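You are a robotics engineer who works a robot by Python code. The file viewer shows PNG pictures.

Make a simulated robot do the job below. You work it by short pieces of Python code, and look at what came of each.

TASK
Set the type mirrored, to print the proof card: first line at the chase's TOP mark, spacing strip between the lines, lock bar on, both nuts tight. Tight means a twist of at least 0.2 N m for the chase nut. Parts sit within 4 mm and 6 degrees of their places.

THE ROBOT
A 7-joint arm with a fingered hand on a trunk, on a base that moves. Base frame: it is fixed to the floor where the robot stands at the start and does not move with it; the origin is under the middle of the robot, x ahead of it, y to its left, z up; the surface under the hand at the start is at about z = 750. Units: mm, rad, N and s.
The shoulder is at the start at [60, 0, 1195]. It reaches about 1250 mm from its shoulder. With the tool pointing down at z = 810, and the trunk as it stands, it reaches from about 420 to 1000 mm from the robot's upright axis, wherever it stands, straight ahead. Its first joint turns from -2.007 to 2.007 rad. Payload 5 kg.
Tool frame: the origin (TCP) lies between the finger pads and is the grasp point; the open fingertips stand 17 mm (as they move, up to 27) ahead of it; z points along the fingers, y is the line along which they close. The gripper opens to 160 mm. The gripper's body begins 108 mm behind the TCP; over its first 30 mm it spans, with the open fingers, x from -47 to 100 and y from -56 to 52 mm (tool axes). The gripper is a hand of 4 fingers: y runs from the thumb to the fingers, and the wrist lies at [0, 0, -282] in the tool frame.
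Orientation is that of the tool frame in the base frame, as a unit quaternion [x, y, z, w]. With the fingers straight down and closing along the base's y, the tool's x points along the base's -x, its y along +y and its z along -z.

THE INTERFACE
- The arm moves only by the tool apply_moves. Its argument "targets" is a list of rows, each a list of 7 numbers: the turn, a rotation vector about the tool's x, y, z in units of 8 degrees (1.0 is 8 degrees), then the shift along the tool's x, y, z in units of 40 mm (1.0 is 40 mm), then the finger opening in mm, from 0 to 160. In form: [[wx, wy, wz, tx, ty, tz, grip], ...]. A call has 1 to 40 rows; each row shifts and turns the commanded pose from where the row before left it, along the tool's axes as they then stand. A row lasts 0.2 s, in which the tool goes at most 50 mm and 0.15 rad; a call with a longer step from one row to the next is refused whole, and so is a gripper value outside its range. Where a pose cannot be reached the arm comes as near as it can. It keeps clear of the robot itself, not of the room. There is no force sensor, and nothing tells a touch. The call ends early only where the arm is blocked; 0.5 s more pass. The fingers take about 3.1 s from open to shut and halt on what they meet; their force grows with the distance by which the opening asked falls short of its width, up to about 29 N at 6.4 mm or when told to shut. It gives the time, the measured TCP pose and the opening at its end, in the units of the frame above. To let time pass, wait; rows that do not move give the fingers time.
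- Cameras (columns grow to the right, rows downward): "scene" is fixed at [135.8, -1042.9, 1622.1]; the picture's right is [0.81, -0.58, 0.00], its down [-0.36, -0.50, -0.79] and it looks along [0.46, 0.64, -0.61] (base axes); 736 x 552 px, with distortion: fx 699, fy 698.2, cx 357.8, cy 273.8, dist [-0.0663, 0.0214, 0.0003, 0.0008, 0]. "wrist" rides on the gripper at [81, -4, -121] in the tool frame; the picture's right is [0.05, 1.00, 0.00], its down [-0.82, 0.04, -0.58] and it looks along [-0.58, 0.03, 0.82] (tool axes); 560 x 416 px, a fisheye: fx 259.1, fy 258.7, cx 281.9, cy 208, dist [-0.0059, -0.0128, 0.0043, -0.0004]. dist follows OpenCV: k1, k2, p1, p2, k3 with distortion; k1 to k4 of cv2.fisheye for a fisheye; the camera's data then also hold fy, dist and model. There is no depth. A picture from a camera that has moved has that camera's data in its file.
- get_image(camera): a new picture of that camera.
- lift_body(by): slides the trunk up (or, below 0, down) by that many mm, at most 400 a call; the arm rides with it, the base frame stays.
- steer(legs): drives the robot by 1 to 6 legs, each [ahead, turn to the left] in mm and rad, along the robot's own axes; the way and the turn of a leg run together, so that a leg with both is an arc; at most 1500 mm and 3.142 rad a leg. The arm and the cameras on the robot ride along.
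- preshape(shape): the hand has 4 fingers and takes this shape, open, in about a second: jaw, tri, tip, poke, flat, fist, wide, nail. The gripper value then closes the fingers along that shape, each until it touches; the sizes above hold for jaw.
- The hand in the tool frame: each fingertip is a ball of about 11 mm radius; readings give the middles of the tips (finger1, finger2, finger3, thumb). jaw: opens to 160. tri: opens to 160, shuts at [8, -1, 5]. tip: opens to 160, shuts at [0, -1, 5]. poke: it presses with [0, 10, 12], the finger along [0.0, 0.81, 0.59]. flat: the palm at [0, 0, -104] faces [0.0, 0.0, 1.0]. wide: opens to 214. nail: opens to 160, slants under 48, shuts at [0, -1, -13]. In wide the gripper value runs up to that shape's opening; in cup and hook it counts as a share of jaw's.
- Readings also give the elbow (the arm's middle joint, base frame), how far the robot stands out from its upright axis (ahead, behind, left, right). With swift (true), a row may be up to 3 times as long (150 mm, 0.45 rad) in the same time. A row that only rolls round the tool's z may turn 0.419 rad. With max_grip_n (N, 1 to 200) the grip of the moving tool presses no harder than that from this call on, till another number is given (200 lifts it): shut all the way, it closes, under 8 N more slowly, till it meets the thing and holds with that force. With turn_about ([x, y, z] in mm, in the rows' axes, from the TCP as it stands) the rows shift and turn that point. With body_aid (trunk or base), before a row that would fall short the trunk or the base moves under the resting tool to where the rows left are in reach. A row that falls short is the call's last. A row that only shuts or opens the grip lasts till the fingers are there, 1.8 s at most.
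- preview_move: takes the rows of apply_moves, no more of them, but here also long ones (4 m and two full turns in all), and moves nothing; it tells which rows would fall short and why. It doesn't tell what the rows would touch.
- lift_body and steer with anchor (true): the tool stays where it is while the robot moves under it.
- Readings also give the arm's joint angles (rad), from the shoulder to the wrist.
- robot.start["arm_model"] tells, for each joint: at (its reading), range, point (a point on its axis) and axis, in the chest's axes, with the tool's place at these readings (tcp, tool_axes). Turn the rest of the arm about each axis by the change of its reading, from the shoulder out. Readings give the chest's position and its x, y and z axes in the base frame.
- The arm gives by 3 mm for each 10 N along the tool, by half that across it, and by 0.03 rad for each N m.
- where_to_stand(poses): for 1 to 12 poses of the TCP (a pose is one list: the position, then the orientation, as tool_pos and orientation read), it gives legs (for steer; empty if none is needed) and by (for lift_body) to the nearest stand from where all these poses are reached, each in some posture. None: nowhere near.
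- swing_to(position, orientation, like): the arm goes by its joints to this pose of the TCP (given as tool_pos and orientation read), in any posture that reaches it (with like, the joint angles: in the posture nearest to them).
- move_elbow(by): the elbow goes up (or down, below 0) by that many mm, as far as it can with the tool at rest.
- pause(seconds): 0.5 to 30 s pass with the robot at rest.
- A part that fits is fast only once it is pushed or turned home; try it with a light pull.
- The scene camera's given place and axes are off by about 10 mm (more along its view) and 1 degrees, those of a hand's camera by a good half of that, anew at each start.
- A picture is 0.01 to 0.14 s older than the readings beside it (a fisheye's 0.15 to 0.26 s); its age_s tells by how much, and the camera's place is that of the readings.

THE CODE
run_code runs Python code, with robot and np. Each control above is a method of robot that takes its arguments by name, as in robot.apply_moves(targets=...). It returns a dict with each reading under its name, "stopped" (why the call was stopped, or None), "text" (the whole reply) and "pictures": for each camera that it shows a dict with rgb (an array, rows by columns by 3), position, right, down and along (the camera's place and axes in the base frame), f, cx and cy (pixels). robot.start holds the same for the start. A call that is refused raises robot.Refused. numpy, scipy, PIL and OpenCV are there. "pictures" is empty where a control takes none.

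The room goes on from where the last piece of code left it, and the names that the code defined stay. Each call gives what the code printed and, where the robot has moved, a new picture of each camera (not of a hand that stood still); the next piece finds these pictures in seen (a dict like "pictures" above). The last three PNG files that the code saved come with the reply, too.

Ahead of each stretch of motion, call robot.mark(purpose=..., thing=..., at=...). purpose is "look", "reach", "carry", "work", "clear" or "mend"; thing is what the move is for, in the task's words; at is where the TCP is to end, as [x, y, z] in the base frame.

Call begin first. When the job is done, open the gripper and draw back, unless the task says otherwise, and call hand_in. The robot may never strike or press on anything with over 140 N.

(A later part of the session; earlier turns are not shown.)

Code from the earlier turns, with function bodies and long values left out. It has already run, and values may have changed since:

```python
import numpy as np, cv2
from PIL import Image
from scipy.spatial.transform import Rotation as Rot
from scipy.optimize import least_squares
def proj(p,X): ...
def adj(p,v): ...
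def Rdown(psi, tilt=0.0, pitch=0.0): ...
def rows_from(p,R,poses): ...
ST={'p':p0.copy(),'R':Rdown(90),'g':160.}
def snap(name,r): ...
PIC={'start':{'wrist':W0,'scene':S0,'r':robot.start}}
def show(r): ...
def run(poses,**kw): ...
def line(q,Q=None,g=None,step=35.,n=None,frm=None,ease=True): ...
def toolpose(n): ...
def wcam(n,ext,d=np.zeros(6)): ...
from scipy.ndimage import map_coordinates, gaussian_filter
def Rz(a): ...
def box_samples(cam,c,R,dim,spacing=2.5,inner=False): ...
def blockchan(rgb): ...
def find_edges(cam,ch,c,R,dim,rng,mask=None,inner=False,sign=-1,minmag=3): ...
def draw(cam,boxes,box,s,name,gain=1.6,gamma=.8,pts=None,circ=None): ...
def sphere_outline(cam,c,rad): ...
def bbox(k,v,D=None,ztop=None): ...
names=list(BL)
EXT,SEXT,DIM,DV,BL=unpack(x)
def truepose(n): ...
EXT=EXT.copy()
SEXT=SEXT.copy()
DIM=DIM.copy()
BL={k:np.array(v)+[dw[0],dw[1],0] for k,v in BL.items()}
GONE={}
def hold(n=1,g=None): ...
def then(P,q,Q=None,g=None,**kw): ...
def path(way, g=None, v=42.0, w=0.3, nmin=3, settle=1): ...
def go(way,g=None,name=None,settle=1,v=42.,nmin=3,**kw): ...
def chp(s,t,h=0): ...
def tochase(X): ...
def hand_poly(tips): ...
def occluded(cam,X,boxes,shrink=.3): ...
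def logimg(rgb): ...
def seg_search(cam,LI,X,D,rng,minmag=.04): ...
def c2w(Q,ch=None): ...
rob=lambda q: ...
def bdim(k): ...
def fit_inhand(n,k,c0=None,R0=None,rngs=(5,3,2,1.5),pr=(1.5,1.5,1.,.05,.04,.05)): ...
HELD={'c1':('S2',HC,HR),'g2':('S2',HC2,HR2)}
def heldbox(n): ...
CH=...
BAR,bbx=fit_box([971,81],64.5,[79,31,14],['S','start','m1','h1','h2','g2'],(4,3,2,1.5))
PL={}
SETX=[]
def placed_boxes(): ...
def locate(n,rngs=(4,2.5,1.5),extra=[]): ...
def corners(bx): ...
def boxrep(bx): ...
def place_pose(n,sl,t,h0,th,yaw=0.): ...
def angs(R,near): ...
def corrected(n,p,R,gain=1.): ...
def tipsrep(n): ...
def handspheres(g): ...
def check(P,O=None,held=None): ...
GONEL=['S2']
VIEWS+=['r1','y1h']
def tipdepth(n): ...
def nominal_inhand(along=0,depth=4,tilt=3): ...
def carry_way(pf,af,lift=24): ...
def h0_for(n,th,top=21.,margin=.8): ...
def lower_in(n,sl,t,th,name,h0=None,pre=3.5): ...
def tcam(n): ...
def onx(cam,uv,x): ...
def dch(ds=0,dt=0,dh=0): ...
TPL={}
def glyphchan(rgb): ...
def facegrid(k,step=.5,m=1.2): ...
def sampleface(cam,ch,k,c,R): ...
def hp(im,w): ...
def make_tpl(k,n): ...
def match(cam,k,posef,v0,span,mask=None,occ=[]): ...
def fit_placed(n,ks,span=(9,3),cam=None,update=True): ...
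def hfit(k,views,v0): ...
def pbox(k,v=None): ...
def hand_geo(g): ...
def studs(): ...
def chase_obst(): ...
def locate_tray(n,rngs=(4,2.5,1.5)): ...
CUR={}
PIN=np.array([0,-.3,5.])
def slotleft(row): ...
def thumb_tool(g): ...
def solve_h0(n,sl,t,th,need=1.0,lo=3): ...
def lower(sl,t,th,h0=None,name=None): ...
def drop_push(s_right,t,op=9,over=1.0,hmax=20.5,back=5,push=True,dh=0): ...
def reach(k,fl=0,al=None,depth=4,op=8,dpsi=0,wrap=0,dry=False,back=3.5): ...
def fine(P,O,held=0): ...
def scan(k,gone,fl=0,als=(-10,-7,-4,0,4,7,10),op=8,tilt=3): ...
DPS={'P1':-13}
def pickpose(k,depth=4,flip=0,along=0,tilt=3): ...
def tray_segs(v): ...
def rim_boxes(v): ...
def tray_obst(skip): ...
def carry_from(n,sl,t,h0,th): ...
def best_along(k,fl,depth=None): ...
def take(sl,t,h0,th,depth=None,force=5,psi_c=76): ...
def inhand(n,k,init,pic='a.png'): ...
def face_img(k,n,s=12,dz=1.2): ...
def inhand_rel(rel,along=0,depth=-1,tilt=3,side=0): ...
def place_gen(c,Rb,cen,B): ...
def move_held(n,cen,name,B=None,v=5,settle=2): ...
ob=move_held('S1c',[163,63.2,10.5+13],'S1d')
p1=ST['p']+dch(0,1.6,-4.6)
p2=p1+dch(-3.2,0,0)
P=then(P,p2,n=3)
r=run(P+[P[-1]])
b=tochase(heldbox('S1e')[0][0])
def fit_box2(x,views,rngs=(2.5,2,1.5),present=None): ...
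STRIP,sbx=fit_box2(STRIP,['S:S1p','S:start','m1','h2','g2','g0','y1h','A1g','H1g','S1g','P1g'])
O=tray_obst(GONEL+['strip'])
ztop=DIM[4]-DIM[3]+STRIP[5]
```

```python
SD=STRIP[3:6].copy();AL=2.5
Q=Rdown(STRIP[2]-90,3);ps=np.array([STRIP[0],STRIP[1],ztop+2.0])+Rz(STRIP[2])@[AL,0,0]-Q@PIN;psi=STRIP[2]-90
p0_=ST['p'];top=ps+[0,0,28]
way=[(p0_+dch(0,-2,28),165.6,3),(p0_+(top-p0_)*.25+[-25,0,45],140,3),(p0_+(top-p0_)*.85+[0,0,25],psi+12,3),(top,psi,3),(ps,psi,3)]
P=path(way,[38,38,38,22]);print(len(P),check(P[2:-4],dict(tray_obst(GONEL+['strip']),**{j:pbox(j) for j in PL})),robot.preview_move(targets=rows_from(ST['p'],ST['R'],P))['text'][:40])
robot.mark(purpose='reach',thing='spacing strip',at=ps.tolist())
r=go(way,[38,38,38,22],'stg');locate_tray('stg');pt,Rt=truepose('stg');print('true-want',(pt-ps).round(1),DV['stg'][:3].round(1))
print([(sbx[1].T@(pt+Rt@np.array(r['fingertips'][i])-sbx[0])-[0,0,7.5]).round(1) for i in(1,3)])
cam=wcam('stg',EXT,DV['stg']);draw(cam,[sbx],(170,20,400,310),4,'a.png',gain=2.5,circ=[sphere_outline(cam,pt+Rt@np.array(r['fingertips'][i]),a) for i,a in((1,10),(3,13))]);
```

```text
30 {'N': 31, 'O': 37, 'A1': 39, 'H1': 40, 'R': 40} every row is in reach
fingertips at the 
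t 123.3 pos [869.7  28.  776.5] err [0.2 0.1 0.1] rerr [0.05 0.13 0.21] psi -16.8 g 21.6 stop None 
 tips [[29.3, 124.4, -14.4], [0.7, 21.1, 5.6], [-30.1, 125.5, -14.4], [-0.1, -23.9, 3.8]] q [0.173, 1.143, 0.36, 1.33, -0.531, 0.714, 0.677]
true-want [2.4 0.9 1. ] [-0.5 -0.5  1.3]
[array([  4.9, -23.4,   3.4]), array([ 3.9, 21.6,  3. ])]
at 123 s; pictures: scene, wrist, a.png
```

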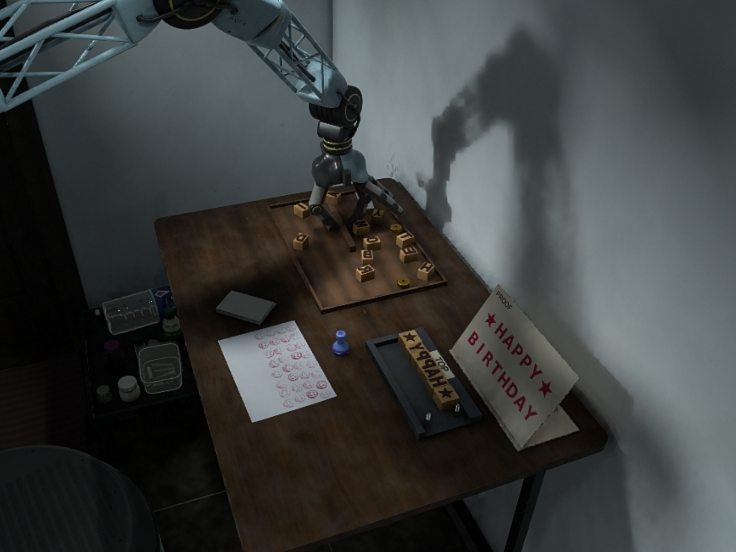

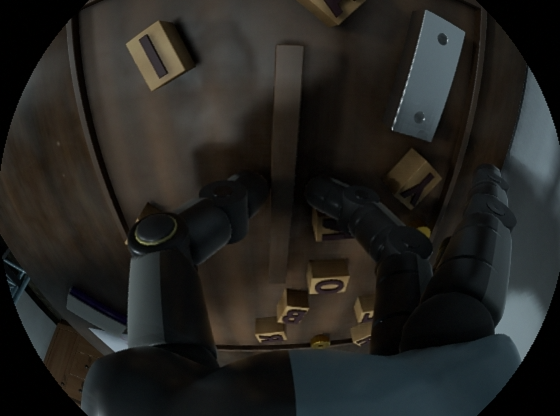

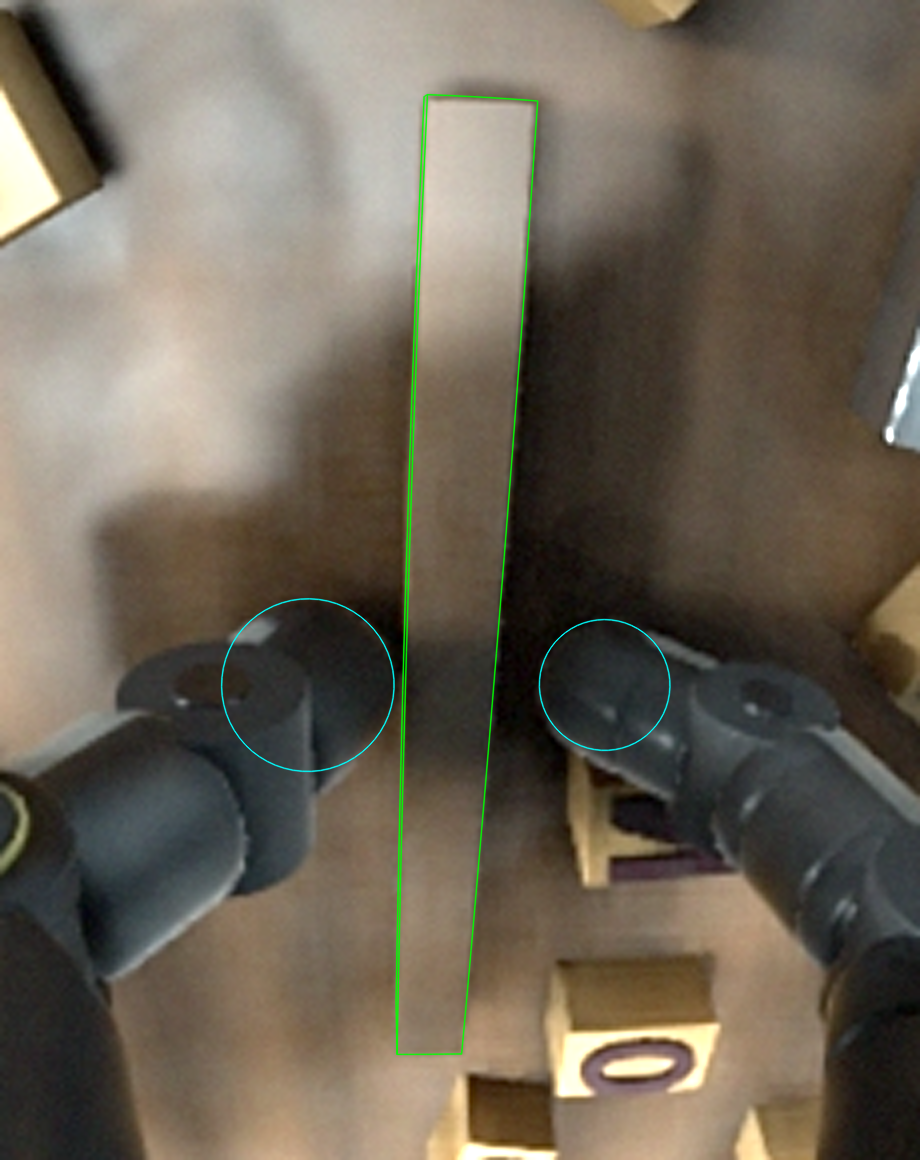

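```python
def fit_held_box(n,dim,c0,R0,pr,rngs=(5,3,2,1.5),occ=[]):
    cam=wcam(n,EXT);p,R=toolpose(n);v=np.zeros(6);LI=logimg(cam['rgb']);m=hand_poly(PIC[n]['r']['fingertips'])
    pose=lambda v:(p+R@(c0+v[:3]),R@Rot.from_rotvec(v[3:]).as_matrix()@R0)
    for rng in rngs:
        c,Rb=pose(v);sm=box_samples(cam,c,Rb,dim,inner=True,spacing=2);U=np.array([s[0] for s in sm]);D=np.array([s[1] for s in sm])*dim@Rb.T;D/=np.linalg.norm(D,axis=1,keepdims=True)
        X=c+(U*dim)@Rb.T;ok,uv,nn=seg_search(cam,LI,X,D,rng);u0=proj(cam,X);ok&=map_coordinates(m,[u0[:,1],u0[:,0]],order=0,mode='nearest')==0
        ok&=(U[:,2]>.49)|np.array([s[2] for s in sm]);U,uv,nn=U[ok],uv[ok],nn[ok];wt=np.where(U[:,2]>.49,1,.5)
        def res(v):
            c,Rb=pose(v);return np.r_[wt*rob(((proj(cam,c+(U*dim)@Rb.T)-uv)*nn).sum(1)/.4)*.7,v/np.array(pr)]
        v=least_squares(res,v).x
    c,Rb=pose(v);return R.T@(c-p),R.T@Rb,v,uv
_bd=bdim
def bdim(k): return SD if k=='strip' else BD if k=='bar' else _bd(k)
BD=BAR[3:6].copy()
c0,R0,v,_=fit_held_box('stg',SD,Rt.T@(sbx[0]-pt),Rt.T@sbx[1],(1,1,.3,.003,.003,.01));print(v.round(3))
e=ps-pt;c0=c0-Rt.T@e*.8
P=line(ST['p']+e,n=1);P.append((P[0][0],ST['R'],8));r=run(P,max_grip_n=7);print(r['grip_width']);GONEL.append('strip')
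robot.mark(purpose='carry',thing='spacing strip',at=chp(90,38,33).tolist())
P=line(ST['p']+[0,0,30],n=4);r=run(P+[P[-1]]);show(r);snap('stl',r)
c_,R_,v,uv=fit_held_box('stl',SD,c0,R0,(1.5,1.5,.7,.03,.03,.04));HELD['stl']=('strip',c_,R_);print(c_.round(1),v[:3].round(1),np.degrees(v[3:]).round(1))
draw(wcam('stl',EXT),heldbox('stl'),(170,20,400,310),4,'a.png',gain=2.5,pts=uv);
```

```text
[-0.586 -0.056  0.065 -0.001  0.    -0.   ]
13.2
t 125.8 pos [865.4  28.1 804.5] err [-1.7  1.1 -0.9] rerr [0.05 0.13 0.21] psi -16.8 g 13.2 stop None 
 tips [[29.7, 95.3, 4.6], [0.2, 14.4, 4.8], [-30.3, 99.2, 3.6], [-1.2, -17.1, 2.6]] q [0.182, 1.093, 0.365, 1.363, -0.515, 0.731, 0.67]
[-2.7  0.5 15. ] [0.8 1.7 0.3] [-2.5 -0.8 -0. ]
at 126 s; pictures: scene, wrist, a.png
```

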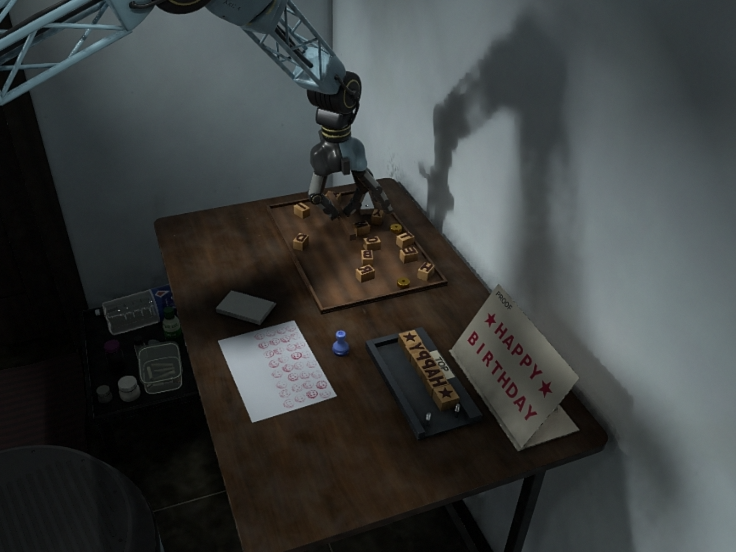

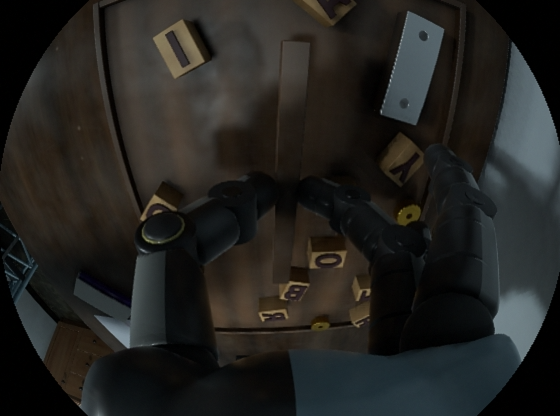

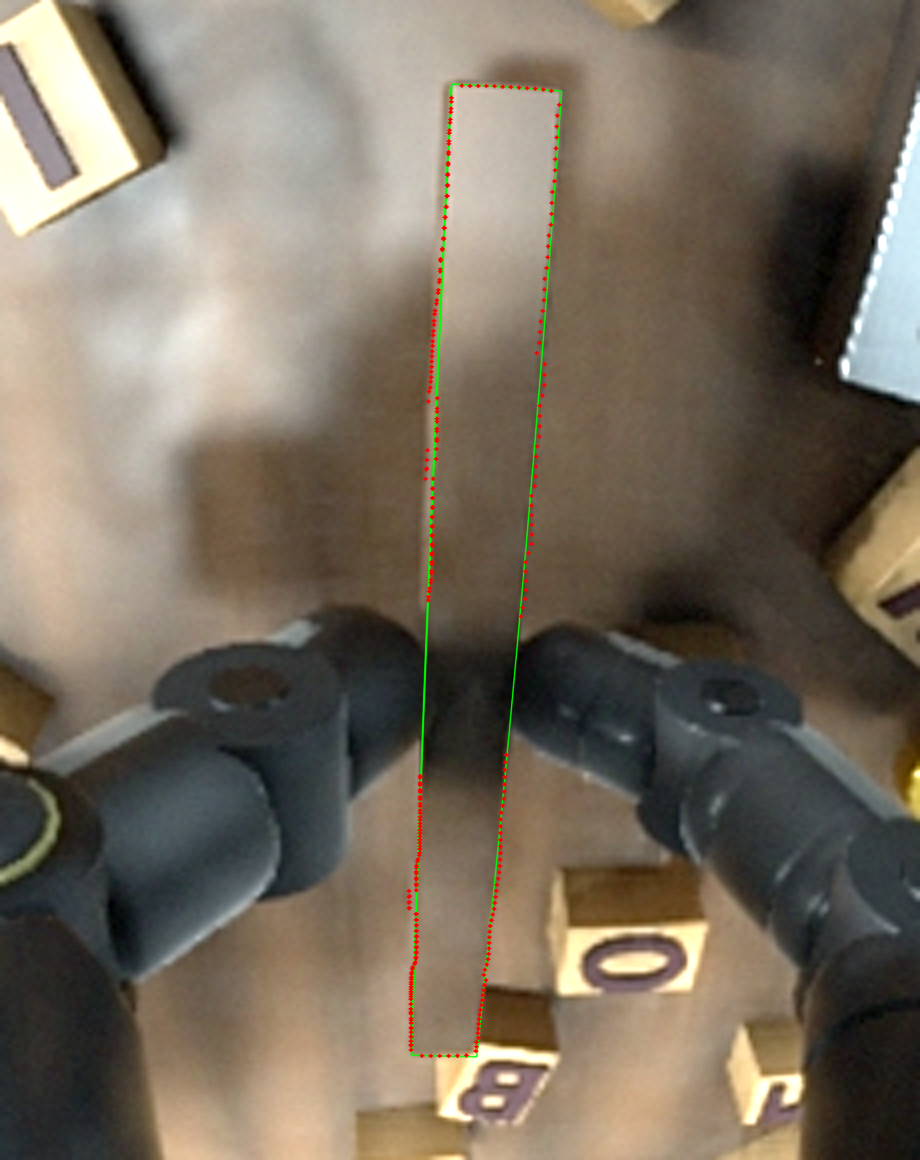

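```python
def strip_pose(n,sc,tb,h0,th,yaw=0):
    k,c,Rb=HELD[n];B=Rz(CH[3]+90+yaw)@Rot.from_euler('x',-th,degrees=True).as_matrix()
    cen=c2w([sc,tb,h0+SD[1]*np.sin(np.radians(th))])-B@[0,-SD[1]/2,-SD[2]/2];return place_gen(c,Rb,cen,B)
pf,Rf=strip_pose('stl',92,42.5,19,24);af=angs(Rf,(-14,27,0));print(af)
p0_=ST['p'];way=[(p0_+(pf-p0_)*.15+[0,0,22],-17,8),(p0_+(pf-p0_)*.65+[-12,0,32],af[0],25),(pf+dch(-10,-6,24),*af),(pf,*af)]
P=path(way);print(len(P),check(P,dict(tray_obst(GONEL),**{j:pbox(j) for j in PL}),14),fine(P[-6:],chase_obst(),14),robot.preview_move(targets=rows_from(ST['p'],ST['R'],P))['text'][:30])
r=go(way,None,'stc',settle=2)
def strip_measure(n,prev,pr=(.7,.7,.4,.015,.012,.02)):
    c_,R_,v,uv=fit_held_box(n,SD,*HELD[prev][1:],pr,(3,2,1.5));HELD[n]=('strip',c_,R_);ob=locate(n);print('dev',v[:3].round(1),np.degrees(v[3:]).round(1),'DV',DV[n][:3].round(1),(truepose(n)[0]-ST['p']).round(1))
    print(corners(heldbox(n)[0]).round(1)[:4].tolist(),fine([(*truepose(n),14)],chase_obst()))
    draw(wcam(n,EXT,DV[n]),heldbox(n)+placed_boxes(),(170,10,420,310),4,'a.png',gain=3,pts=np.r_[uv,ob[2]])
strip_measure('stc','stl')
```

```text
[-13.1587203   24.34192837  -0.80529824]
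16 {'P1': 12, 'A1': 15, 'P2': 15, 'N': 20, 'H1': 30} {'F:P1': 7.9, 'T:bot': 8.5, 'F:A1': 10.2, 'F:P2': 11.0} every row is in reach
fingerti
t 129.6 pos [ 704.3 -419.5  797.6] err [-2.3  0.9  0.3] rerr [ 0.22  0.08 -0.  ] psi -13.6 g 13.2 stop None 
 tips [[29.7, 95.3, 4.6], [0.2, 14.4, 4.8], [-30.3, 99.2, 3.6], [-1.2, -17.1, 2.6]] q [0.92, 0.986, 0.368, 1.761, -0.913, 0.101, 0.361]
dev [ 0.1 -0.   0.6] [-0.4 -0.3  0.1] DV [-1.2 -1.  -0.3] [-1.1  0.1  0.6]
[[180.8, 29.0, 19.2], [3.2, 29.3, 18.8], [180.8, 41.5, 24.8], [3.2, 41.7, 24.4]] {'T:bot': 8.0, 'F:P1': 8.4, 'F:A1': 10.6, 'F:P2': 11.4}
at 130 s; pictures: scene, wrist, a.png
```

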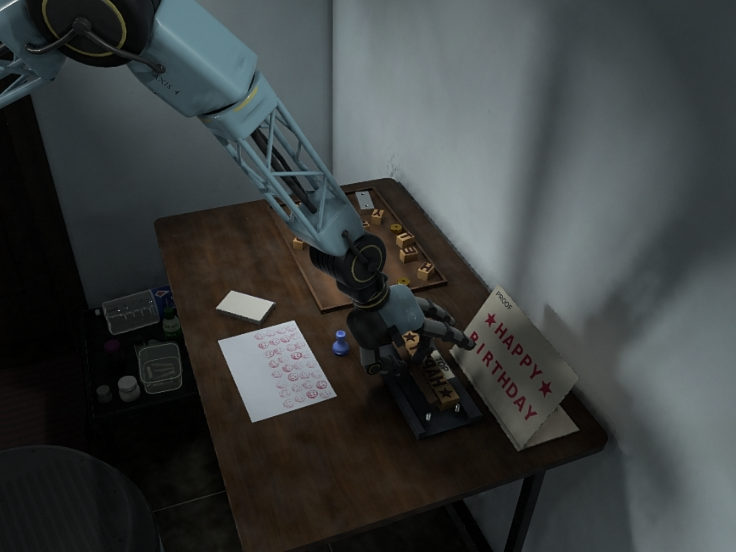

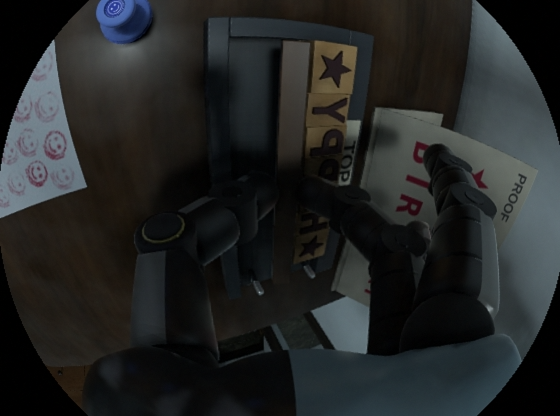

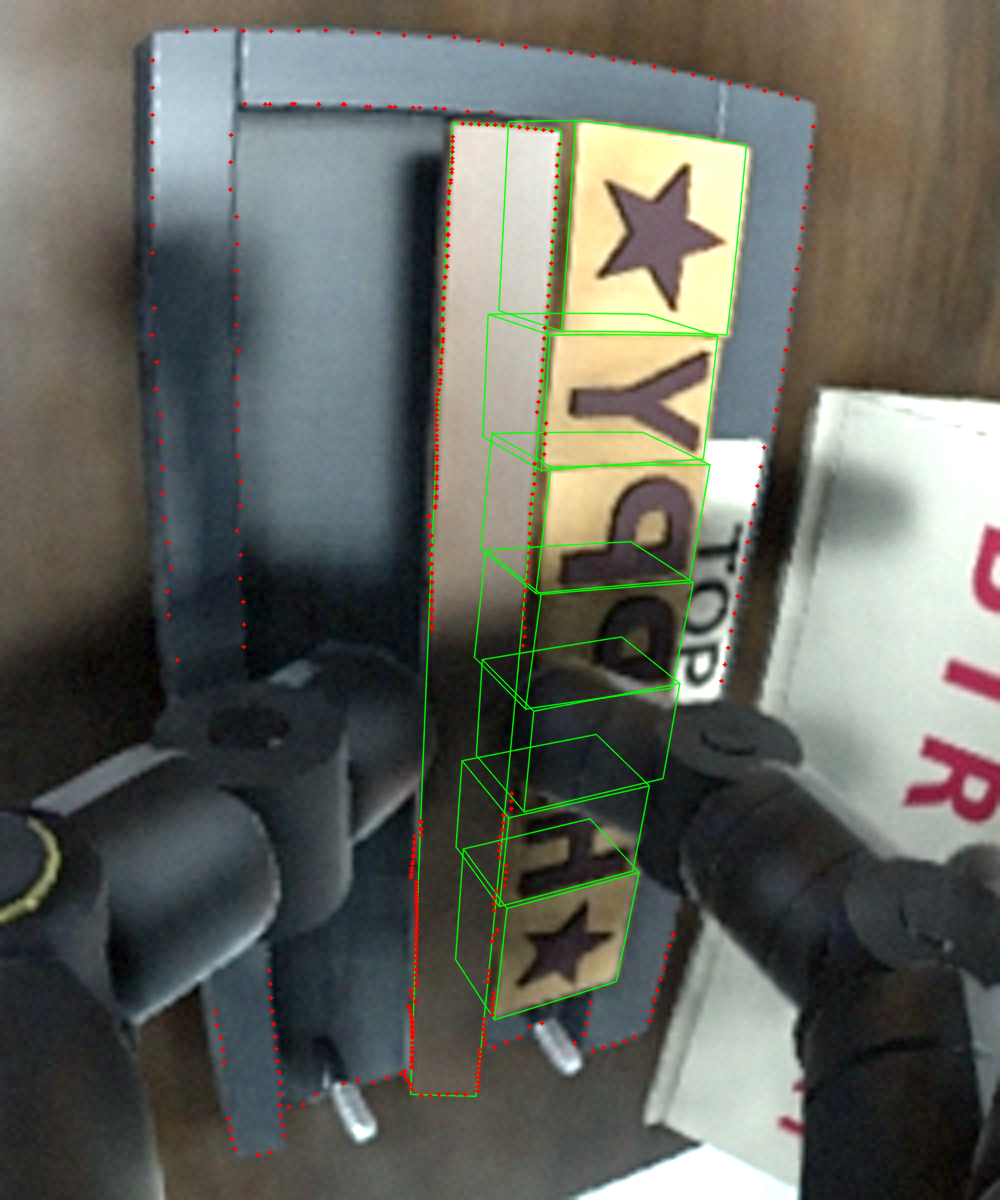

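```python
p1=ST['p']+dch(-2.2,3.0,-7.4);p2=p1+dch(0,3.2,0)
P=line(p1,n=4);P=then(P,p2,n=3);r=run(P+[P[-1]]*2);show(r);snap('std',r);strip_measure('std','stc');fit_placed('std',['S1','H1','P2','Y1','S2'],(1.5,3),update=False);print(tipsrep('std')[1::2])
```

```text
t 131.4 pos [ 711.5 -420.2  789.5] err [-1.6 -0.5 -0.4] rerr [ 0.13  0.01 -0.02] psi -13.6 g 13.7 stop None 
 tips [[29.7, 95.3, 4.6], [0.2, 14.4, 4.8], [-30.3, 99.2, 3.6], [-1.2, -17.1, 2.6]] q [0.906, 1.002, 0.36, 1.74, -0.909, 0.099, 0.363]
dev [-0.2  0.1 -1.1] [-0.4  0.4  0.2] DV [ 0.2 -0.5 -1.2] [-0.4 -0.2  1. ]
[[178.9, 35.6, 12.6], [1.3, 36.1, 13.5], [178.9, 48.0, 18.2], [1.3, 48.5, 19.2]] {'F:P1': 1.4, 'F:P2': 5.3, 'T:floor': 6.3, 'T:bot': 6.9}
  S1 s 146.1..178.9 t 64.5 yaw 0.9  ncc 0.85 seen 1.00
  H1 s 123.5..145.3 t 63.9 yaw 0.2  ncc 0.87 seen 0.90
  P2 s 56.4..78.2 t 63.5 yaw -0.3  ncc 0.83 seen 0.98
  Y1 s 34.0..55.9 t 63.2 yaw 0.8  ncc 0.93 seen 0.92
  S2 s 0.9..33.8 t 63.8 yaw 0.2  ncc 0.97 seen 0.97
[[87.3, 47.5, 37.3], [88.9, 17.9, 26.4]]
at 131 s; pictures: scene, wrist, a.png
```

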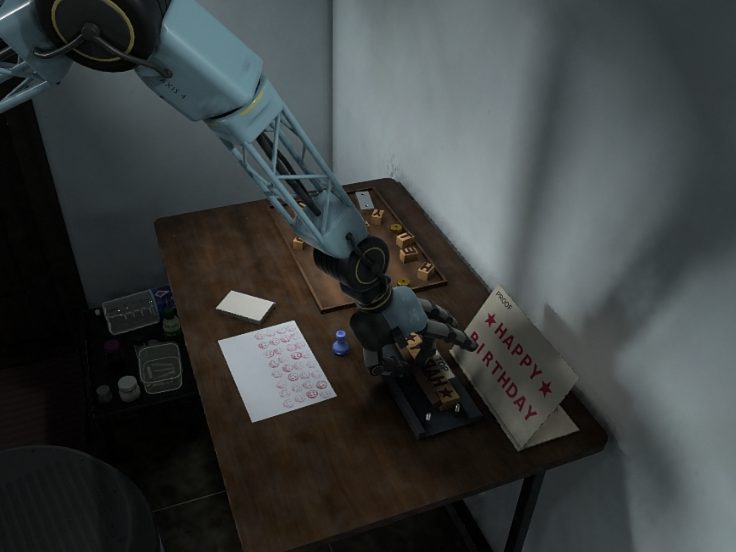

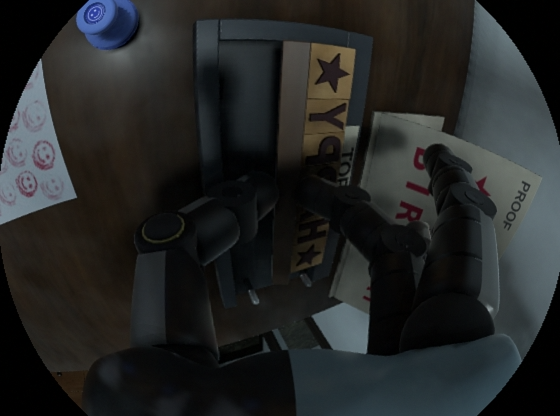

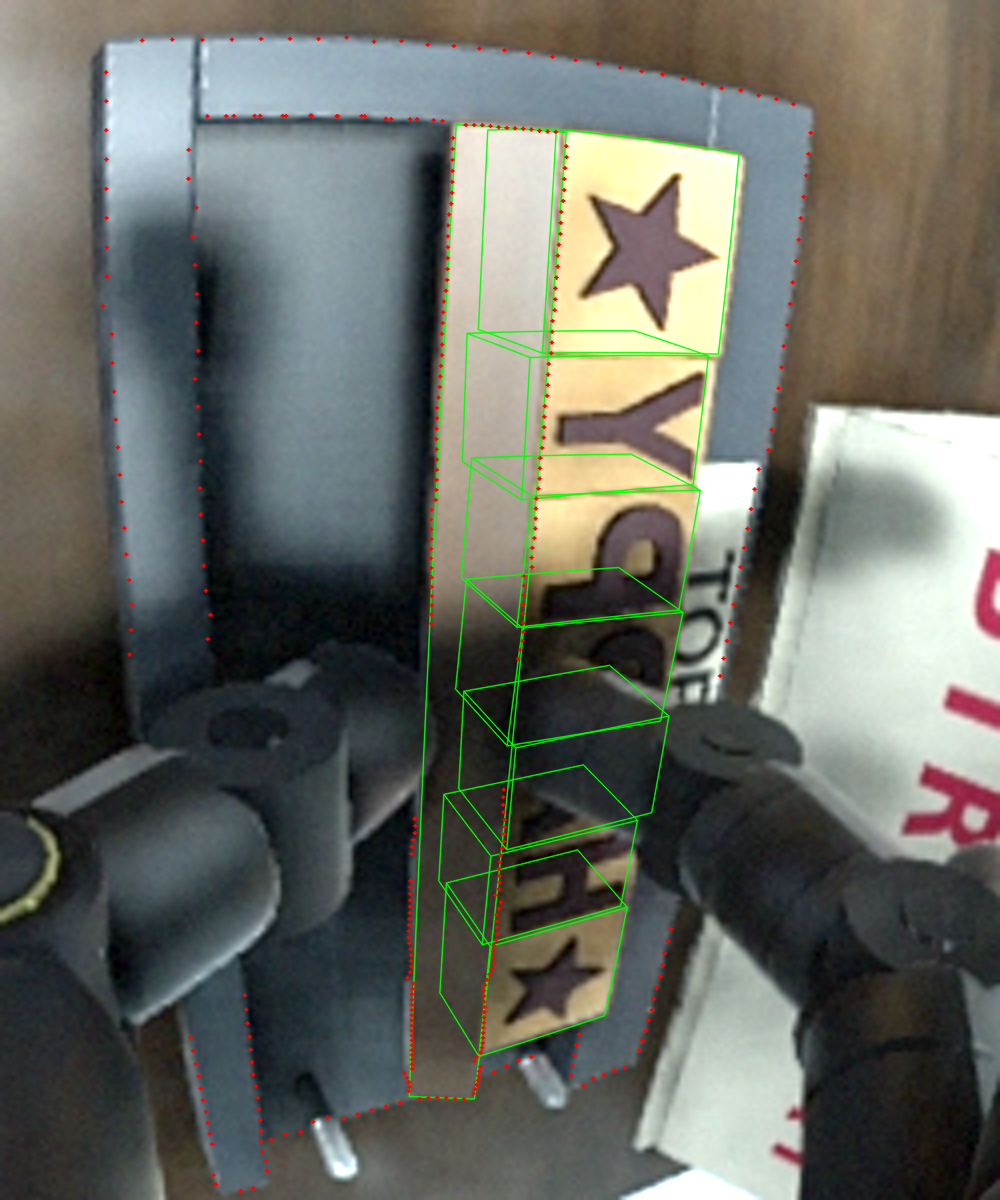

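```python
r=run(hold(3,21));show(r);snap('stp',r)
SP=np.array([89.5,41.,0.])
def stripbox(v=None):
    v=SP if v is None else v;return c2w([v[0],v[1],SD[2]/2+.5]),Rz(CH[3]+90+v[2]),SD
def fit_setbox(n,boxf,v0,rngs=(5,3,2,1.5),cam=None,occ=None,sig=(3,3,2)):
    scene=cam is not None;cam=cam or wcam(n,EXT,DV[n]);LI=logimg(cam['rgb']);v=np.array(v0,float)
    for rng in rngs:
        c,Rb,dim=boxf(v);sm=box_samples(cam,c,Rb,dim,inner=True,spacing=2);U=np.array([s[0] for s in sm]);D=np.array([s[1] for s in sm])*dim@Rb.T;D/=np.linalg.norm(D,axis=1,keepdims=True)
        X=c+(U*dim)@Rb.T;ok,uv,nn=seg_search(cam,LI,X,D,rng);u0=proj(cam,X)
        if not scene: ok&=map_coordinates(hand_poly(PIC[n]['r']['fingertips']),[u0[:,1],u0[:,0]],order=0,mode='nearest')==0
        ok&=(U[:,2]>.49)&~occluded(cam,X,[pbox(k) for k in PL]+([] if scene else heldbox(n)),-1.);U,uv,nn=U[ok],uv[ok],nn[ok]
        def res(w):
            c,Rb,dim=boxf(w);return np.r_[rob(((proj(cam,c+(U*dim)@Rb.T)-uv)*nn).sum(1)/.4),(w-v0)/np.array(sig)]
        v=least_squares(res,v).x
    return v,uv
SETX[:]=[stripbox()];ob=locate('stp');SP,uv=fit_setbox('stp',stripbox,SP);SETX[:]=[stripbox()];print(SP.round(1),corners(stripbox())[:4].round(1).tolist());fit_placed('stp',['S1','H1','P2','Y1','S2'],(1.5,3));print(tipsrep('stp')[1::2])
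draw(wcam('stp',EXT,DV['stp']),[stripbox()],(170,10,420,310),4,'a.png',gain=3,pts=np.r_[uv,ob[2]]);
```

```text
t 133.3 pos [ 713.6 -419.7  788.2] err [ 0.5  0.  -1.7] rerr [0.2  0.1  0.09] psi -13.5 g 21.3 stop None 
 tips [[30.2, 122.3, -13.0], [-0.1, 20.0, 5.8], [-30.0, 122.4, -12.9], [0.5, -23.2, 4.0]] q [0.908, 1.005, 0.363, 1.738, -0.909, 0.101, 0.363]
[90.1 37.9 -0.8] [[178.8, 29.8, 0.5], [1.2, 32.3, 0.5], [179.0, 43.5, 0.5], [1.4, 45.9, 0.5]]
  S1 s 145.9..178.7 t 64.5 yaw 1.1  ncc 0.85 seen 1.00
  H1 s 123.3..145.1 t 63.7 yaw 0.3  ncc 0.88 seen 1.00
  P2 s 56.3..78.2 t 63.5 yaw -0.7  ncc 0.87 seen 1.00
  Y1 s 33.9..55.8 t 63.5 yaw 0.7  ncc 0.94 seen 1.00
  S2 s 0.9..33.7 t 63.7 yaw 0.2  ncc 0.97 seen 1.00
[[87.5, 53.4, 37.2], [87.2, 13.2, 21.3]]
at 133 s; pictures: scene, wrist, a.png
```

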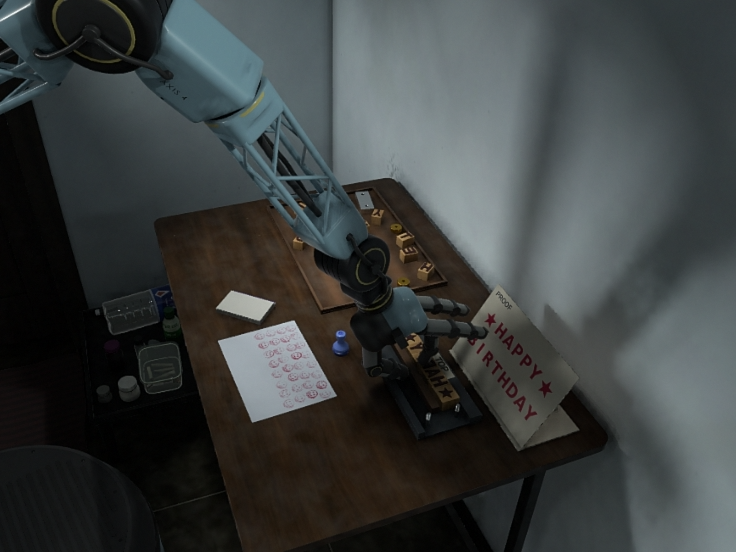

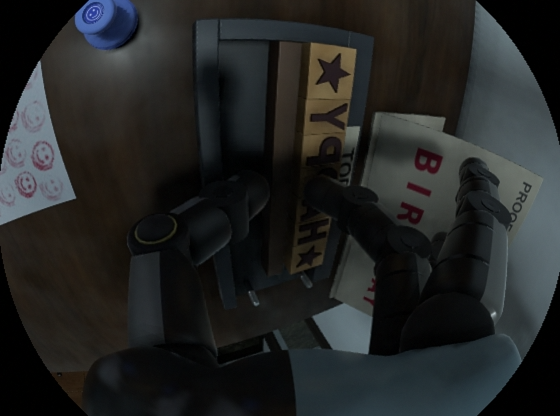

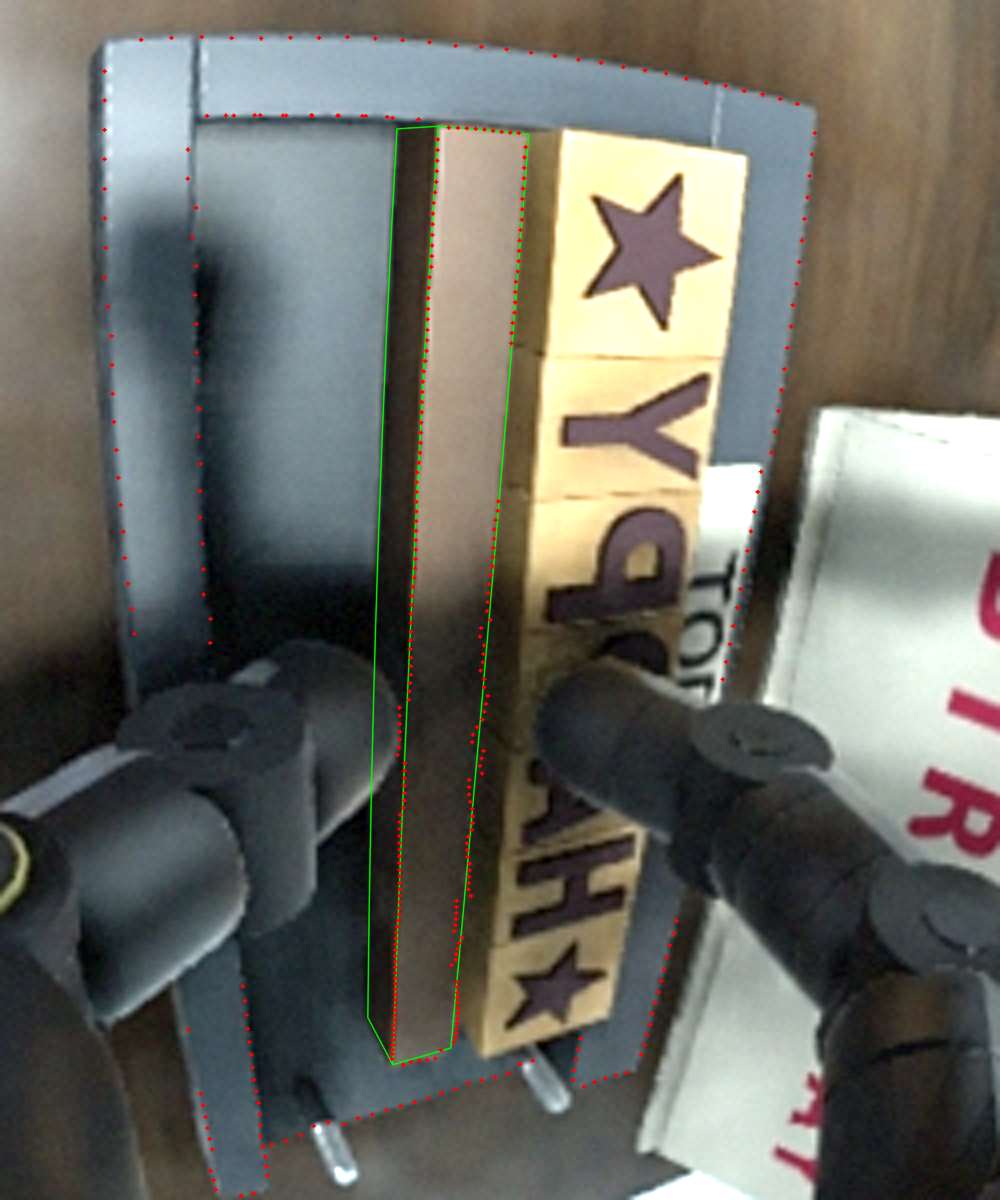

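```python
p0_=ST['p'];R_=ST['R']
P=[(p0_+dch(0,dt,dh),R_,g) for dt,dh,g in((3.5,0,25),(7.5,-.5,30),(10.5,-1,30),(12.5,-1.1,30),(13.8,-1.1,30),(14.8,-1.1,30),(14.8,-1.1,30))]
pt,Rt=truepose('stp');print(check([(q+pt-p0_,Rt,g) for q,_,g in P]),fine([(q+pt-p0_,Rt,g) for q,_,g in P],{k:v for k,v in chase_obst().items() if k!='x0'}))
robot.mark(purpose='work',thing='spacing strip',at=P[-1][0].tolist())
r=run(P);show(r);snap('stq',r);SP=np.array([90,41.5,0]);SETX[:]=[stripbox()]
ob=locate('stq');SP,uv=fit_setbox('stq',stripbox,SP);SETX[:]=[stripbox()];print(SP.round(1),corners(stripbox())[:4].round(1).tolist(),DV['stq'][:3].round(1));fit_placed('stq',['S1','H1','A1','P1','P2','Y1','S2'],(1.5,3));print(tipsrep('stq')[1::2])
draw(wcam('stq',EXT,DV['stq']),[stripbox()],(150,10,400,310),4,'a.png',gain=3,pts=np.r_[uv,ob[2]]);
```

```text
{'card': 14, 'stamp': 74, 'wall': 132} {'T:floor': 0.6, 'F:P1': 2.2, 'T:bot': 3.1, 'F:P2': 4.8}
t 135.1 pos [ 725.9 -424.5  788.5] err [-1.6 -1.3 -0.3] rerr [ 0.17  0.18 -0.09] psi -13.7 g 31.3 stop None 
 tips [[29.9, 124.6, -15.3], [-0.5, 25.9, 5.8], [-29.8, 124.6, -14.9], [-0.1, -29.2, 4.6]] q [0.913, 1.028, 0.391, 1.696, -0.902, 0.138, 0.346]
[90.2 41.5  0. ] [[179.0, 34.7, 0.5], [1.4, 34.6, 0.5], [179.0, 48.4, 0.5], [1.4, 48.2, 0.5]] [-0.1 -0.3 -0.7]
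  S1 s 145.8..178.7 t 64.7 yaw 0.8  ncc 0.88 seen 1.00
  H1 s 123.2..145.0 t 64.0 yaw 0.1  ncc 0.86 seen 1.00
  A1 s 101.0..122.8 t 65.0 yaw -3.0  ncc 0.79 seen 0.93
  P1 s 77.8..99.7 t 64.1 yaw -0.8  ncc 0.68 seen 0.87 (poor)
  P2 s 56.3..78.2 t 64.1 yaw -1.1  ncc 0.87 seen 1.00
  Y1 s 33.8..55.7 t 64.0 yaw 0.2  ncc 0.94 seen 1.00
  S2 s 0.8..33.6 t 64.0 yaw 0.1  ncc 0.97 seen 1.00
[[88.5, 73.1, 38.0], [88.5, 22.2, 16.8]]
at 135 s; pictures: scene, wrist, a.png
```

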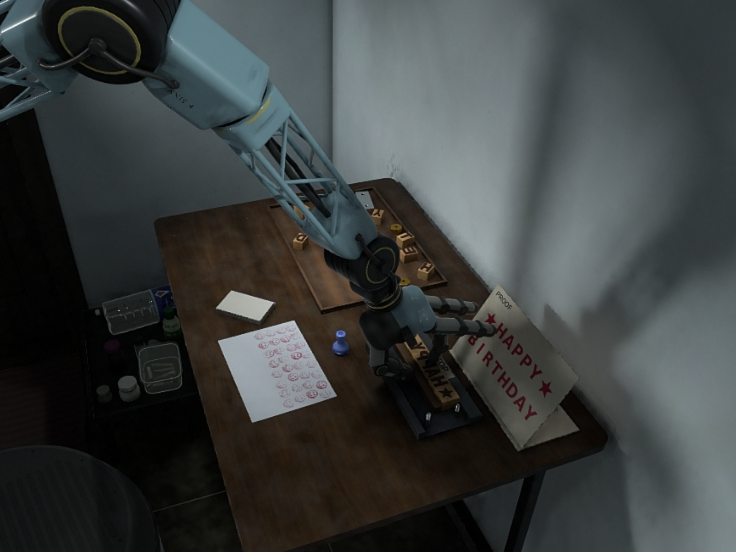

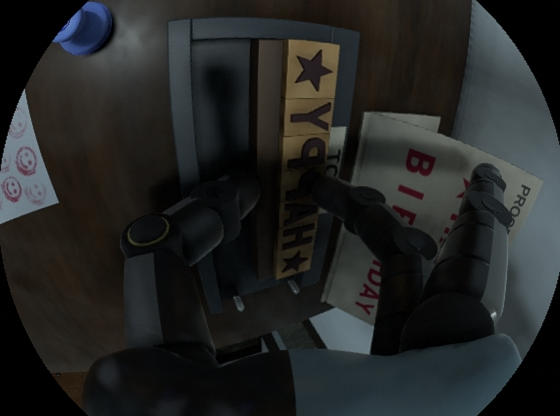

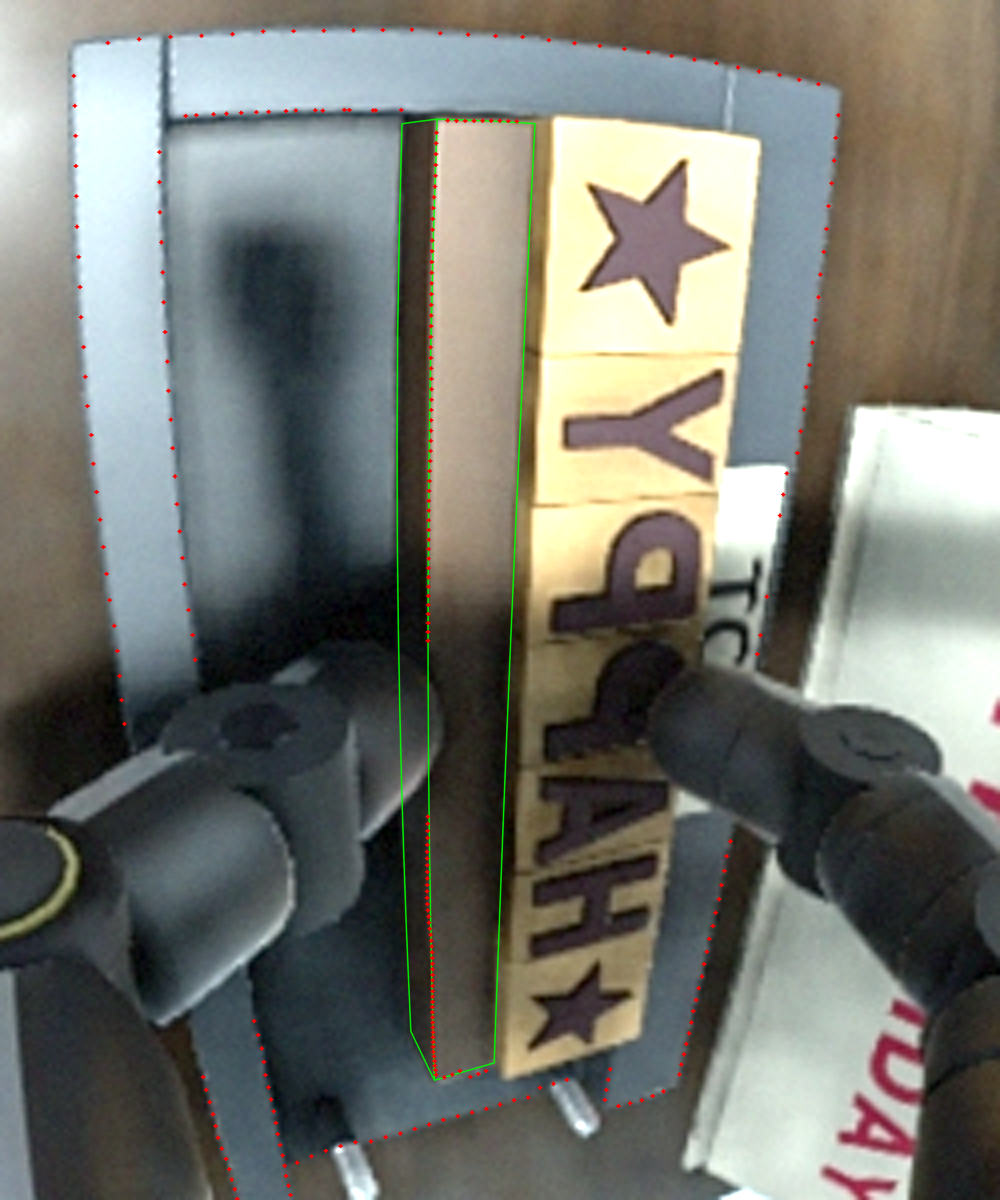

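```python
def reach(k,fl=0,al=None,depth=-1,op=8,wrap=0,dry=False,back=(0,0),keep=.9,keep2=.45,lift=0):
    al=best_along(k,fl) if al is None else al
    p,psi,Q=pickpose(k,depth,fl,al);psi+=wrap;g=bdim(k)[1]+op;pc=p.copy()
    a0=ST['ang'];p0_=ST['p'];top=pc+[0,0,24];up=p0_+dch(*back,1.5);up2=p0_+dch(back[0],back[1]-2,26+lift);da=psi-a0[0]
    A=p0_+(top-p0_)*.3;A[2]=830+lift;Bq=p0_+(top-p0_)*.85;Bq[2]=822
    way=[(up2,a0[0],a0[1]*keep,a0[2]*.8),(A,a0[0]+da*(.14 if da<-70 else .3),a0[1]*keep2+1.5),(Bq,a0[0]+da*.92,3),(top,psi,3),(pc,psi,3)]
    P0=[(up,ST['R'],ST['g'])] if any(back) else []
    sv=ST['p'];ST['p']=up if P0 else sv;P=path(way,[ST['g']]*2+[g]);ST['p']=sv;P=P0+P
    pv=robot.preview_move(targets=rows_from(ST['p'],ST['R'],P)[:40])['text'];ck=check(P)
    print(k,'along',al,'psi',round(psi),'rows',len(P),ck,check(P[3:-4],tray_obst(GONEL+[k])),'|',fine(P[-6:],tray_obst(GONEL+[k])),'|',fine(P[1:5],chase_obst()))
    if dry or not pv.startswith('every') or min(ck.values())<6: print(pv);return
    robot.mark(purpose='reach',thing=('star' if k[0]=='S' else k[0])+' type block',at=p.tolist())
    n=k+'g';r=run(P);ST['ang']=ST['ang_next'];show(r);snap(n,r);m=locate_tray(n);pt,Rt=truepose(n)
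    fit_one(n,k);c,Rb,d=bbox(k,BL[k]);p=pickpose(k,depth,fl,al)[0]
    if fl: Rb=Rb@Rz(180)
    CUR.update(k=k,fl=fl,al=al,inh=(Rt.T@(c-pt),Rt.T@Rb));HELD['nom']=(k,*CUR['inh']);PIC['nom']=PIC[n]
    print('pts',m,'DV',DV[n][:3].round(1),'true-want',(pt-p).round(1),'tips in block',tipdepth('nom'))
    cam=wcam(n,EXT,DV[n]);draw(cam,[bbox(j,BL[j]) for j in names if j not in GONEL],(180,100,400,270),5,'b.png',gain=2.2,circ=[sphere_outline(cam,pt+Rt@np.array(r['fingertips'][i]),a) for i,a in((1,10),(3,13))])
    TPL[k]=sampleface(cam,glyphchan(cam['rgb']),k,c,Rb)[0]
    return np.abs(pt-p).max()<3.2
def fit_one(n,k):
    cam=wcam(n,EXT,DV[n]);ch=blockchan(cam['rgb']);m=hand_poly(PIC[n]['r']['fingertips']);v=np.array(BL[k],float);v0=v.copy()
    for rng in(3,1.5):
        U,uv,nn,_=find_edges(cam,ch,*bbox(k,v),rng,m,minmag=2)
        def res(w):
            c,Rb,d=bbox(k,w);return np.r_[rob(((proj(cam,c+(U*d)@Rb.T)-uv)*nn).sum(1)/.4),(w-v0)/[1,1,2]]
        v=least_squares(res,v).x
    print('refit',(v-v0).round(1));BL[k]=v
DPS['Y2']=-9
reach('Y2',back=(0,-4),keep=1,keep2=.8,lift=8,dry=True)
```

```text
Y2 along 1.5 psi -58 rows 18 {'wall': 14, 'card': 19, 'stamp': 45} {'wall': 22, 'N': 26, 'card': 26, 'O': 33, 'T': 33} | {'T:bar': 4.2, 'F:nut1': 15.5, 'F:rim3': 17.3, 'T:N': 20.8} | {'T:x0': 8.9, 'T:floor': 13.2, 'T:bot': 14.0, 'F:P1': 15.1}
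every row is in reach
fingertips at the last pose, as now bent (base frame): [[1048.0, -81.0, 802.0], [971.0, -13.0, 776.0], [996.0, -112.0, 802.0], [942.0, 34.0, 775.0]]
at 135 s; pictures: scene, wrist
```

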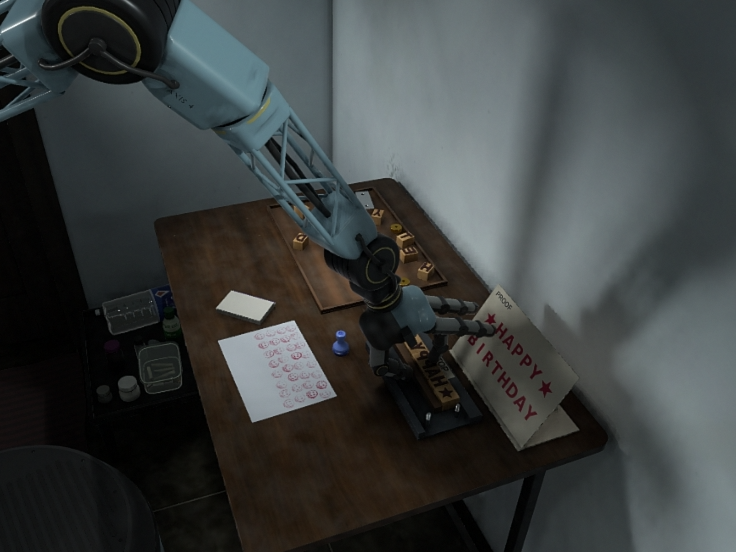

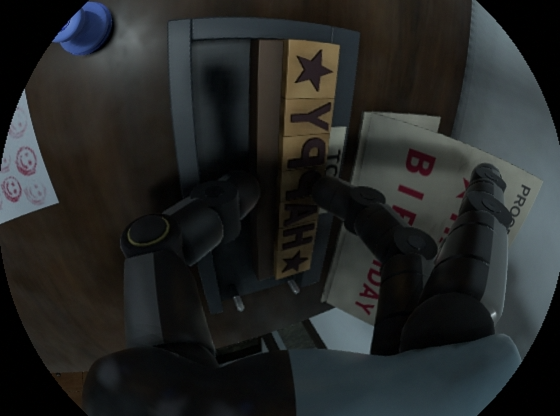

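```python
def take(sl,t,h0,th,depth=-1,force=5,yawpr=.025,pull=(0,0,0)):
    k,fl,al=CUR['k'],CUR['fl'],CUR['al'];n=k+'g';p,psi,Q=pickpose(k,depth,fl,al);pt,Rt=truepose(n);e=p-pt;w=bdim(k)[1]
    e=e if np.linalg.norm(e)>1.3 else 0*e
    P0=line(ST['p']+e,n=1) if e.any() else [];P0.append((ST['p']+e,ST['R'],w-5))
    c,Rb=nominal_inhand(al,depth);c0=CUR['inh'][0]-Rt.T@e*.8;c=np.array([c0[0]+.5,c[1]-.3,c0[2]-.4]);HELD['nom']=(k,c,Rb)
    pf,R=place_pose('nom',sl,t,h0,th);af=angs(R,(76,th+3,0));pf=pf+[.7,1.8,.6]
    sv=ST['p'];ST['p']=sv+e;way=carry_way(pf,af);way[1]=(way[1][0]+pull,*way[1][1:]);P=path(way,w-5);ST['p']=sv;ck=check(P,held=22)
    print('rows',len(P),ck,check(P[3:-4],dict(tray_obst(GONEL+[k]),**{j:pbox(j) for j in PL}),22),fine(P[-6:],chase_obst(),w-2))
    pv=robot.preview_move(targets=rows_from(ST['p'],ST['R'],P0+P)[:40])['text']
    if not pv.startswith('every') or min(ck.values())<8: print(pv);return False
    r=run(P0,max_grip_n=force);GONEL.append(k);GONE[k]=len(VIEWS);print('grip',r['grip_width'])
    if not w-5<r['grip_width']<w+2.5: show(r);return False
    robot.mark(purpose='carry',thing=k[0]+' type block',at=(pf-[0,0,8]).tolist())
    n=k+'c';r=run(P);ST['ang']=ST['ang_next'];show(r);snap(n,r);inhand(n,k,(c,Rb),yawpr=yawpr);CUR['last']=n;return True
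def inhand(n,k,init,pic='a.png',yawpr=.025):
    c_,R_,v=fit_inhand(n,k,*init,pr=(.7,1.,.5,.02,.01,yawpr),rngs=(4,3,2,1.5));HELD[n]=(k,c_,R_)
    ob=locate(n);print(n,'dev',v[:3].round(1),np.degrees(v[3:]).round(1),'DV',DV[n][:3].round(1),'true-cmd',(truepose(n)[0]-ST['p']).round(1),'tips',tipdepth(n))
    print('  ',boxrep(heldbox(n)[0]));print('  ',fine([(*truepose(n),bdim(k)[1]-2)],chase_obst()))
    draw(wcam(n,EXT,DV[n]),heldbox(n)+[b for b in placed_boxes() if tochase(b[0])[1]<50],(180,110,420,280),5,pic,gain=3,pts=ob[2])
ok=reach('Y2',back=(0,-4),keep=1,keep2=.8,lift=8);print(ok)
if ok: take(3,17.2,17,13,yawpr=.08,pull=(-15,0,0))
```

```text
Y2 along 1.5 psi -58 rows 18 {'wall': 14, 'card': 19, 'stamp': 45} {'wall': 22, 'N': 26, 'card': 26, 'O': 33, 'T': 33} | {'T:bar': 4.2, 'F:nut1': 15.5, 'F:rim3': 17.3, 'T:N': 20.8} | {'T:x0': 8.9, 'T:floor': 13.2, 'T:bot': 14.0, 'F:P1': 15.1}
t 139.0 pos [959.3   9.8 781.6] err [1.9 0.3 0.4] rerr [ 0.1   0.16 -0.03] psi -58.4 g 29.6 stop None 
 tips [[29.9, 124.6, -15.3], [-0.5, 25.9, 5.8], [-29.8, 124.6, -14.9], [-0.3, -27.5, 4.1]] q [0.084, 1.297, 0.257, 0.906, -0.358, 0.955, 1.213]
refit [ 0.1  0.  -0.3]
pts 179 DV [-0.4 -0.6 -0.5] true-want [2.7 0.4 2.2] tips in block [[3.5, 27.3, 3.5], [-4.6, -25.5, 2.6]]
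True
rows 23 {'wall': 16, 'stamp': 47, 'card': 98} {'wall': 28, 'N': 30, 'S2': 33, 'B': 33, 'O': 33} {'T:x0': 11.4, 'T:bot': 15.7, 'T:floor': 18.5, 'T:Y1': 19.6}
grip 19.5
t 145.2 pos [ 715.5 -347.4  798.9] err [-0.9  1.1 -2.6] rerr [0.23 0.17 0.03] psi 76.2 g 19.0 stop None 
 tips [[31.2, 100.7, 1.8], [-0.4, 20.3, 5.7], [-29.7, 100.1, 2.6], [0.0, -21.0, 4.5]] q [1.133, 1.297, 0.932, 1.45, -0.826, 0.935, -1.415]
Y2c dev [ 0.6  1.1 -0.6] [-0.   0.9 -6.1] DV [-0.4 -2.3  0.2] true-cmd [-0.9 -2.5 -0.8] tips [[4.4, 19.5, 0.7], [-0.4, -21.5, -0.3]]
   centre [15.8 16.6 30.4] yaw 5.7 pitch -0.6 roll 13.1 | s 1.2..25.6 t -0.4..33.4 low 17.5
   {'T:x0': 11.6, 'T:bot': 14.9, 'T:floor': 17.6, 'F:left': 18.9}
at 145 s; pictures: scene, wrist, b.png, a.png
```

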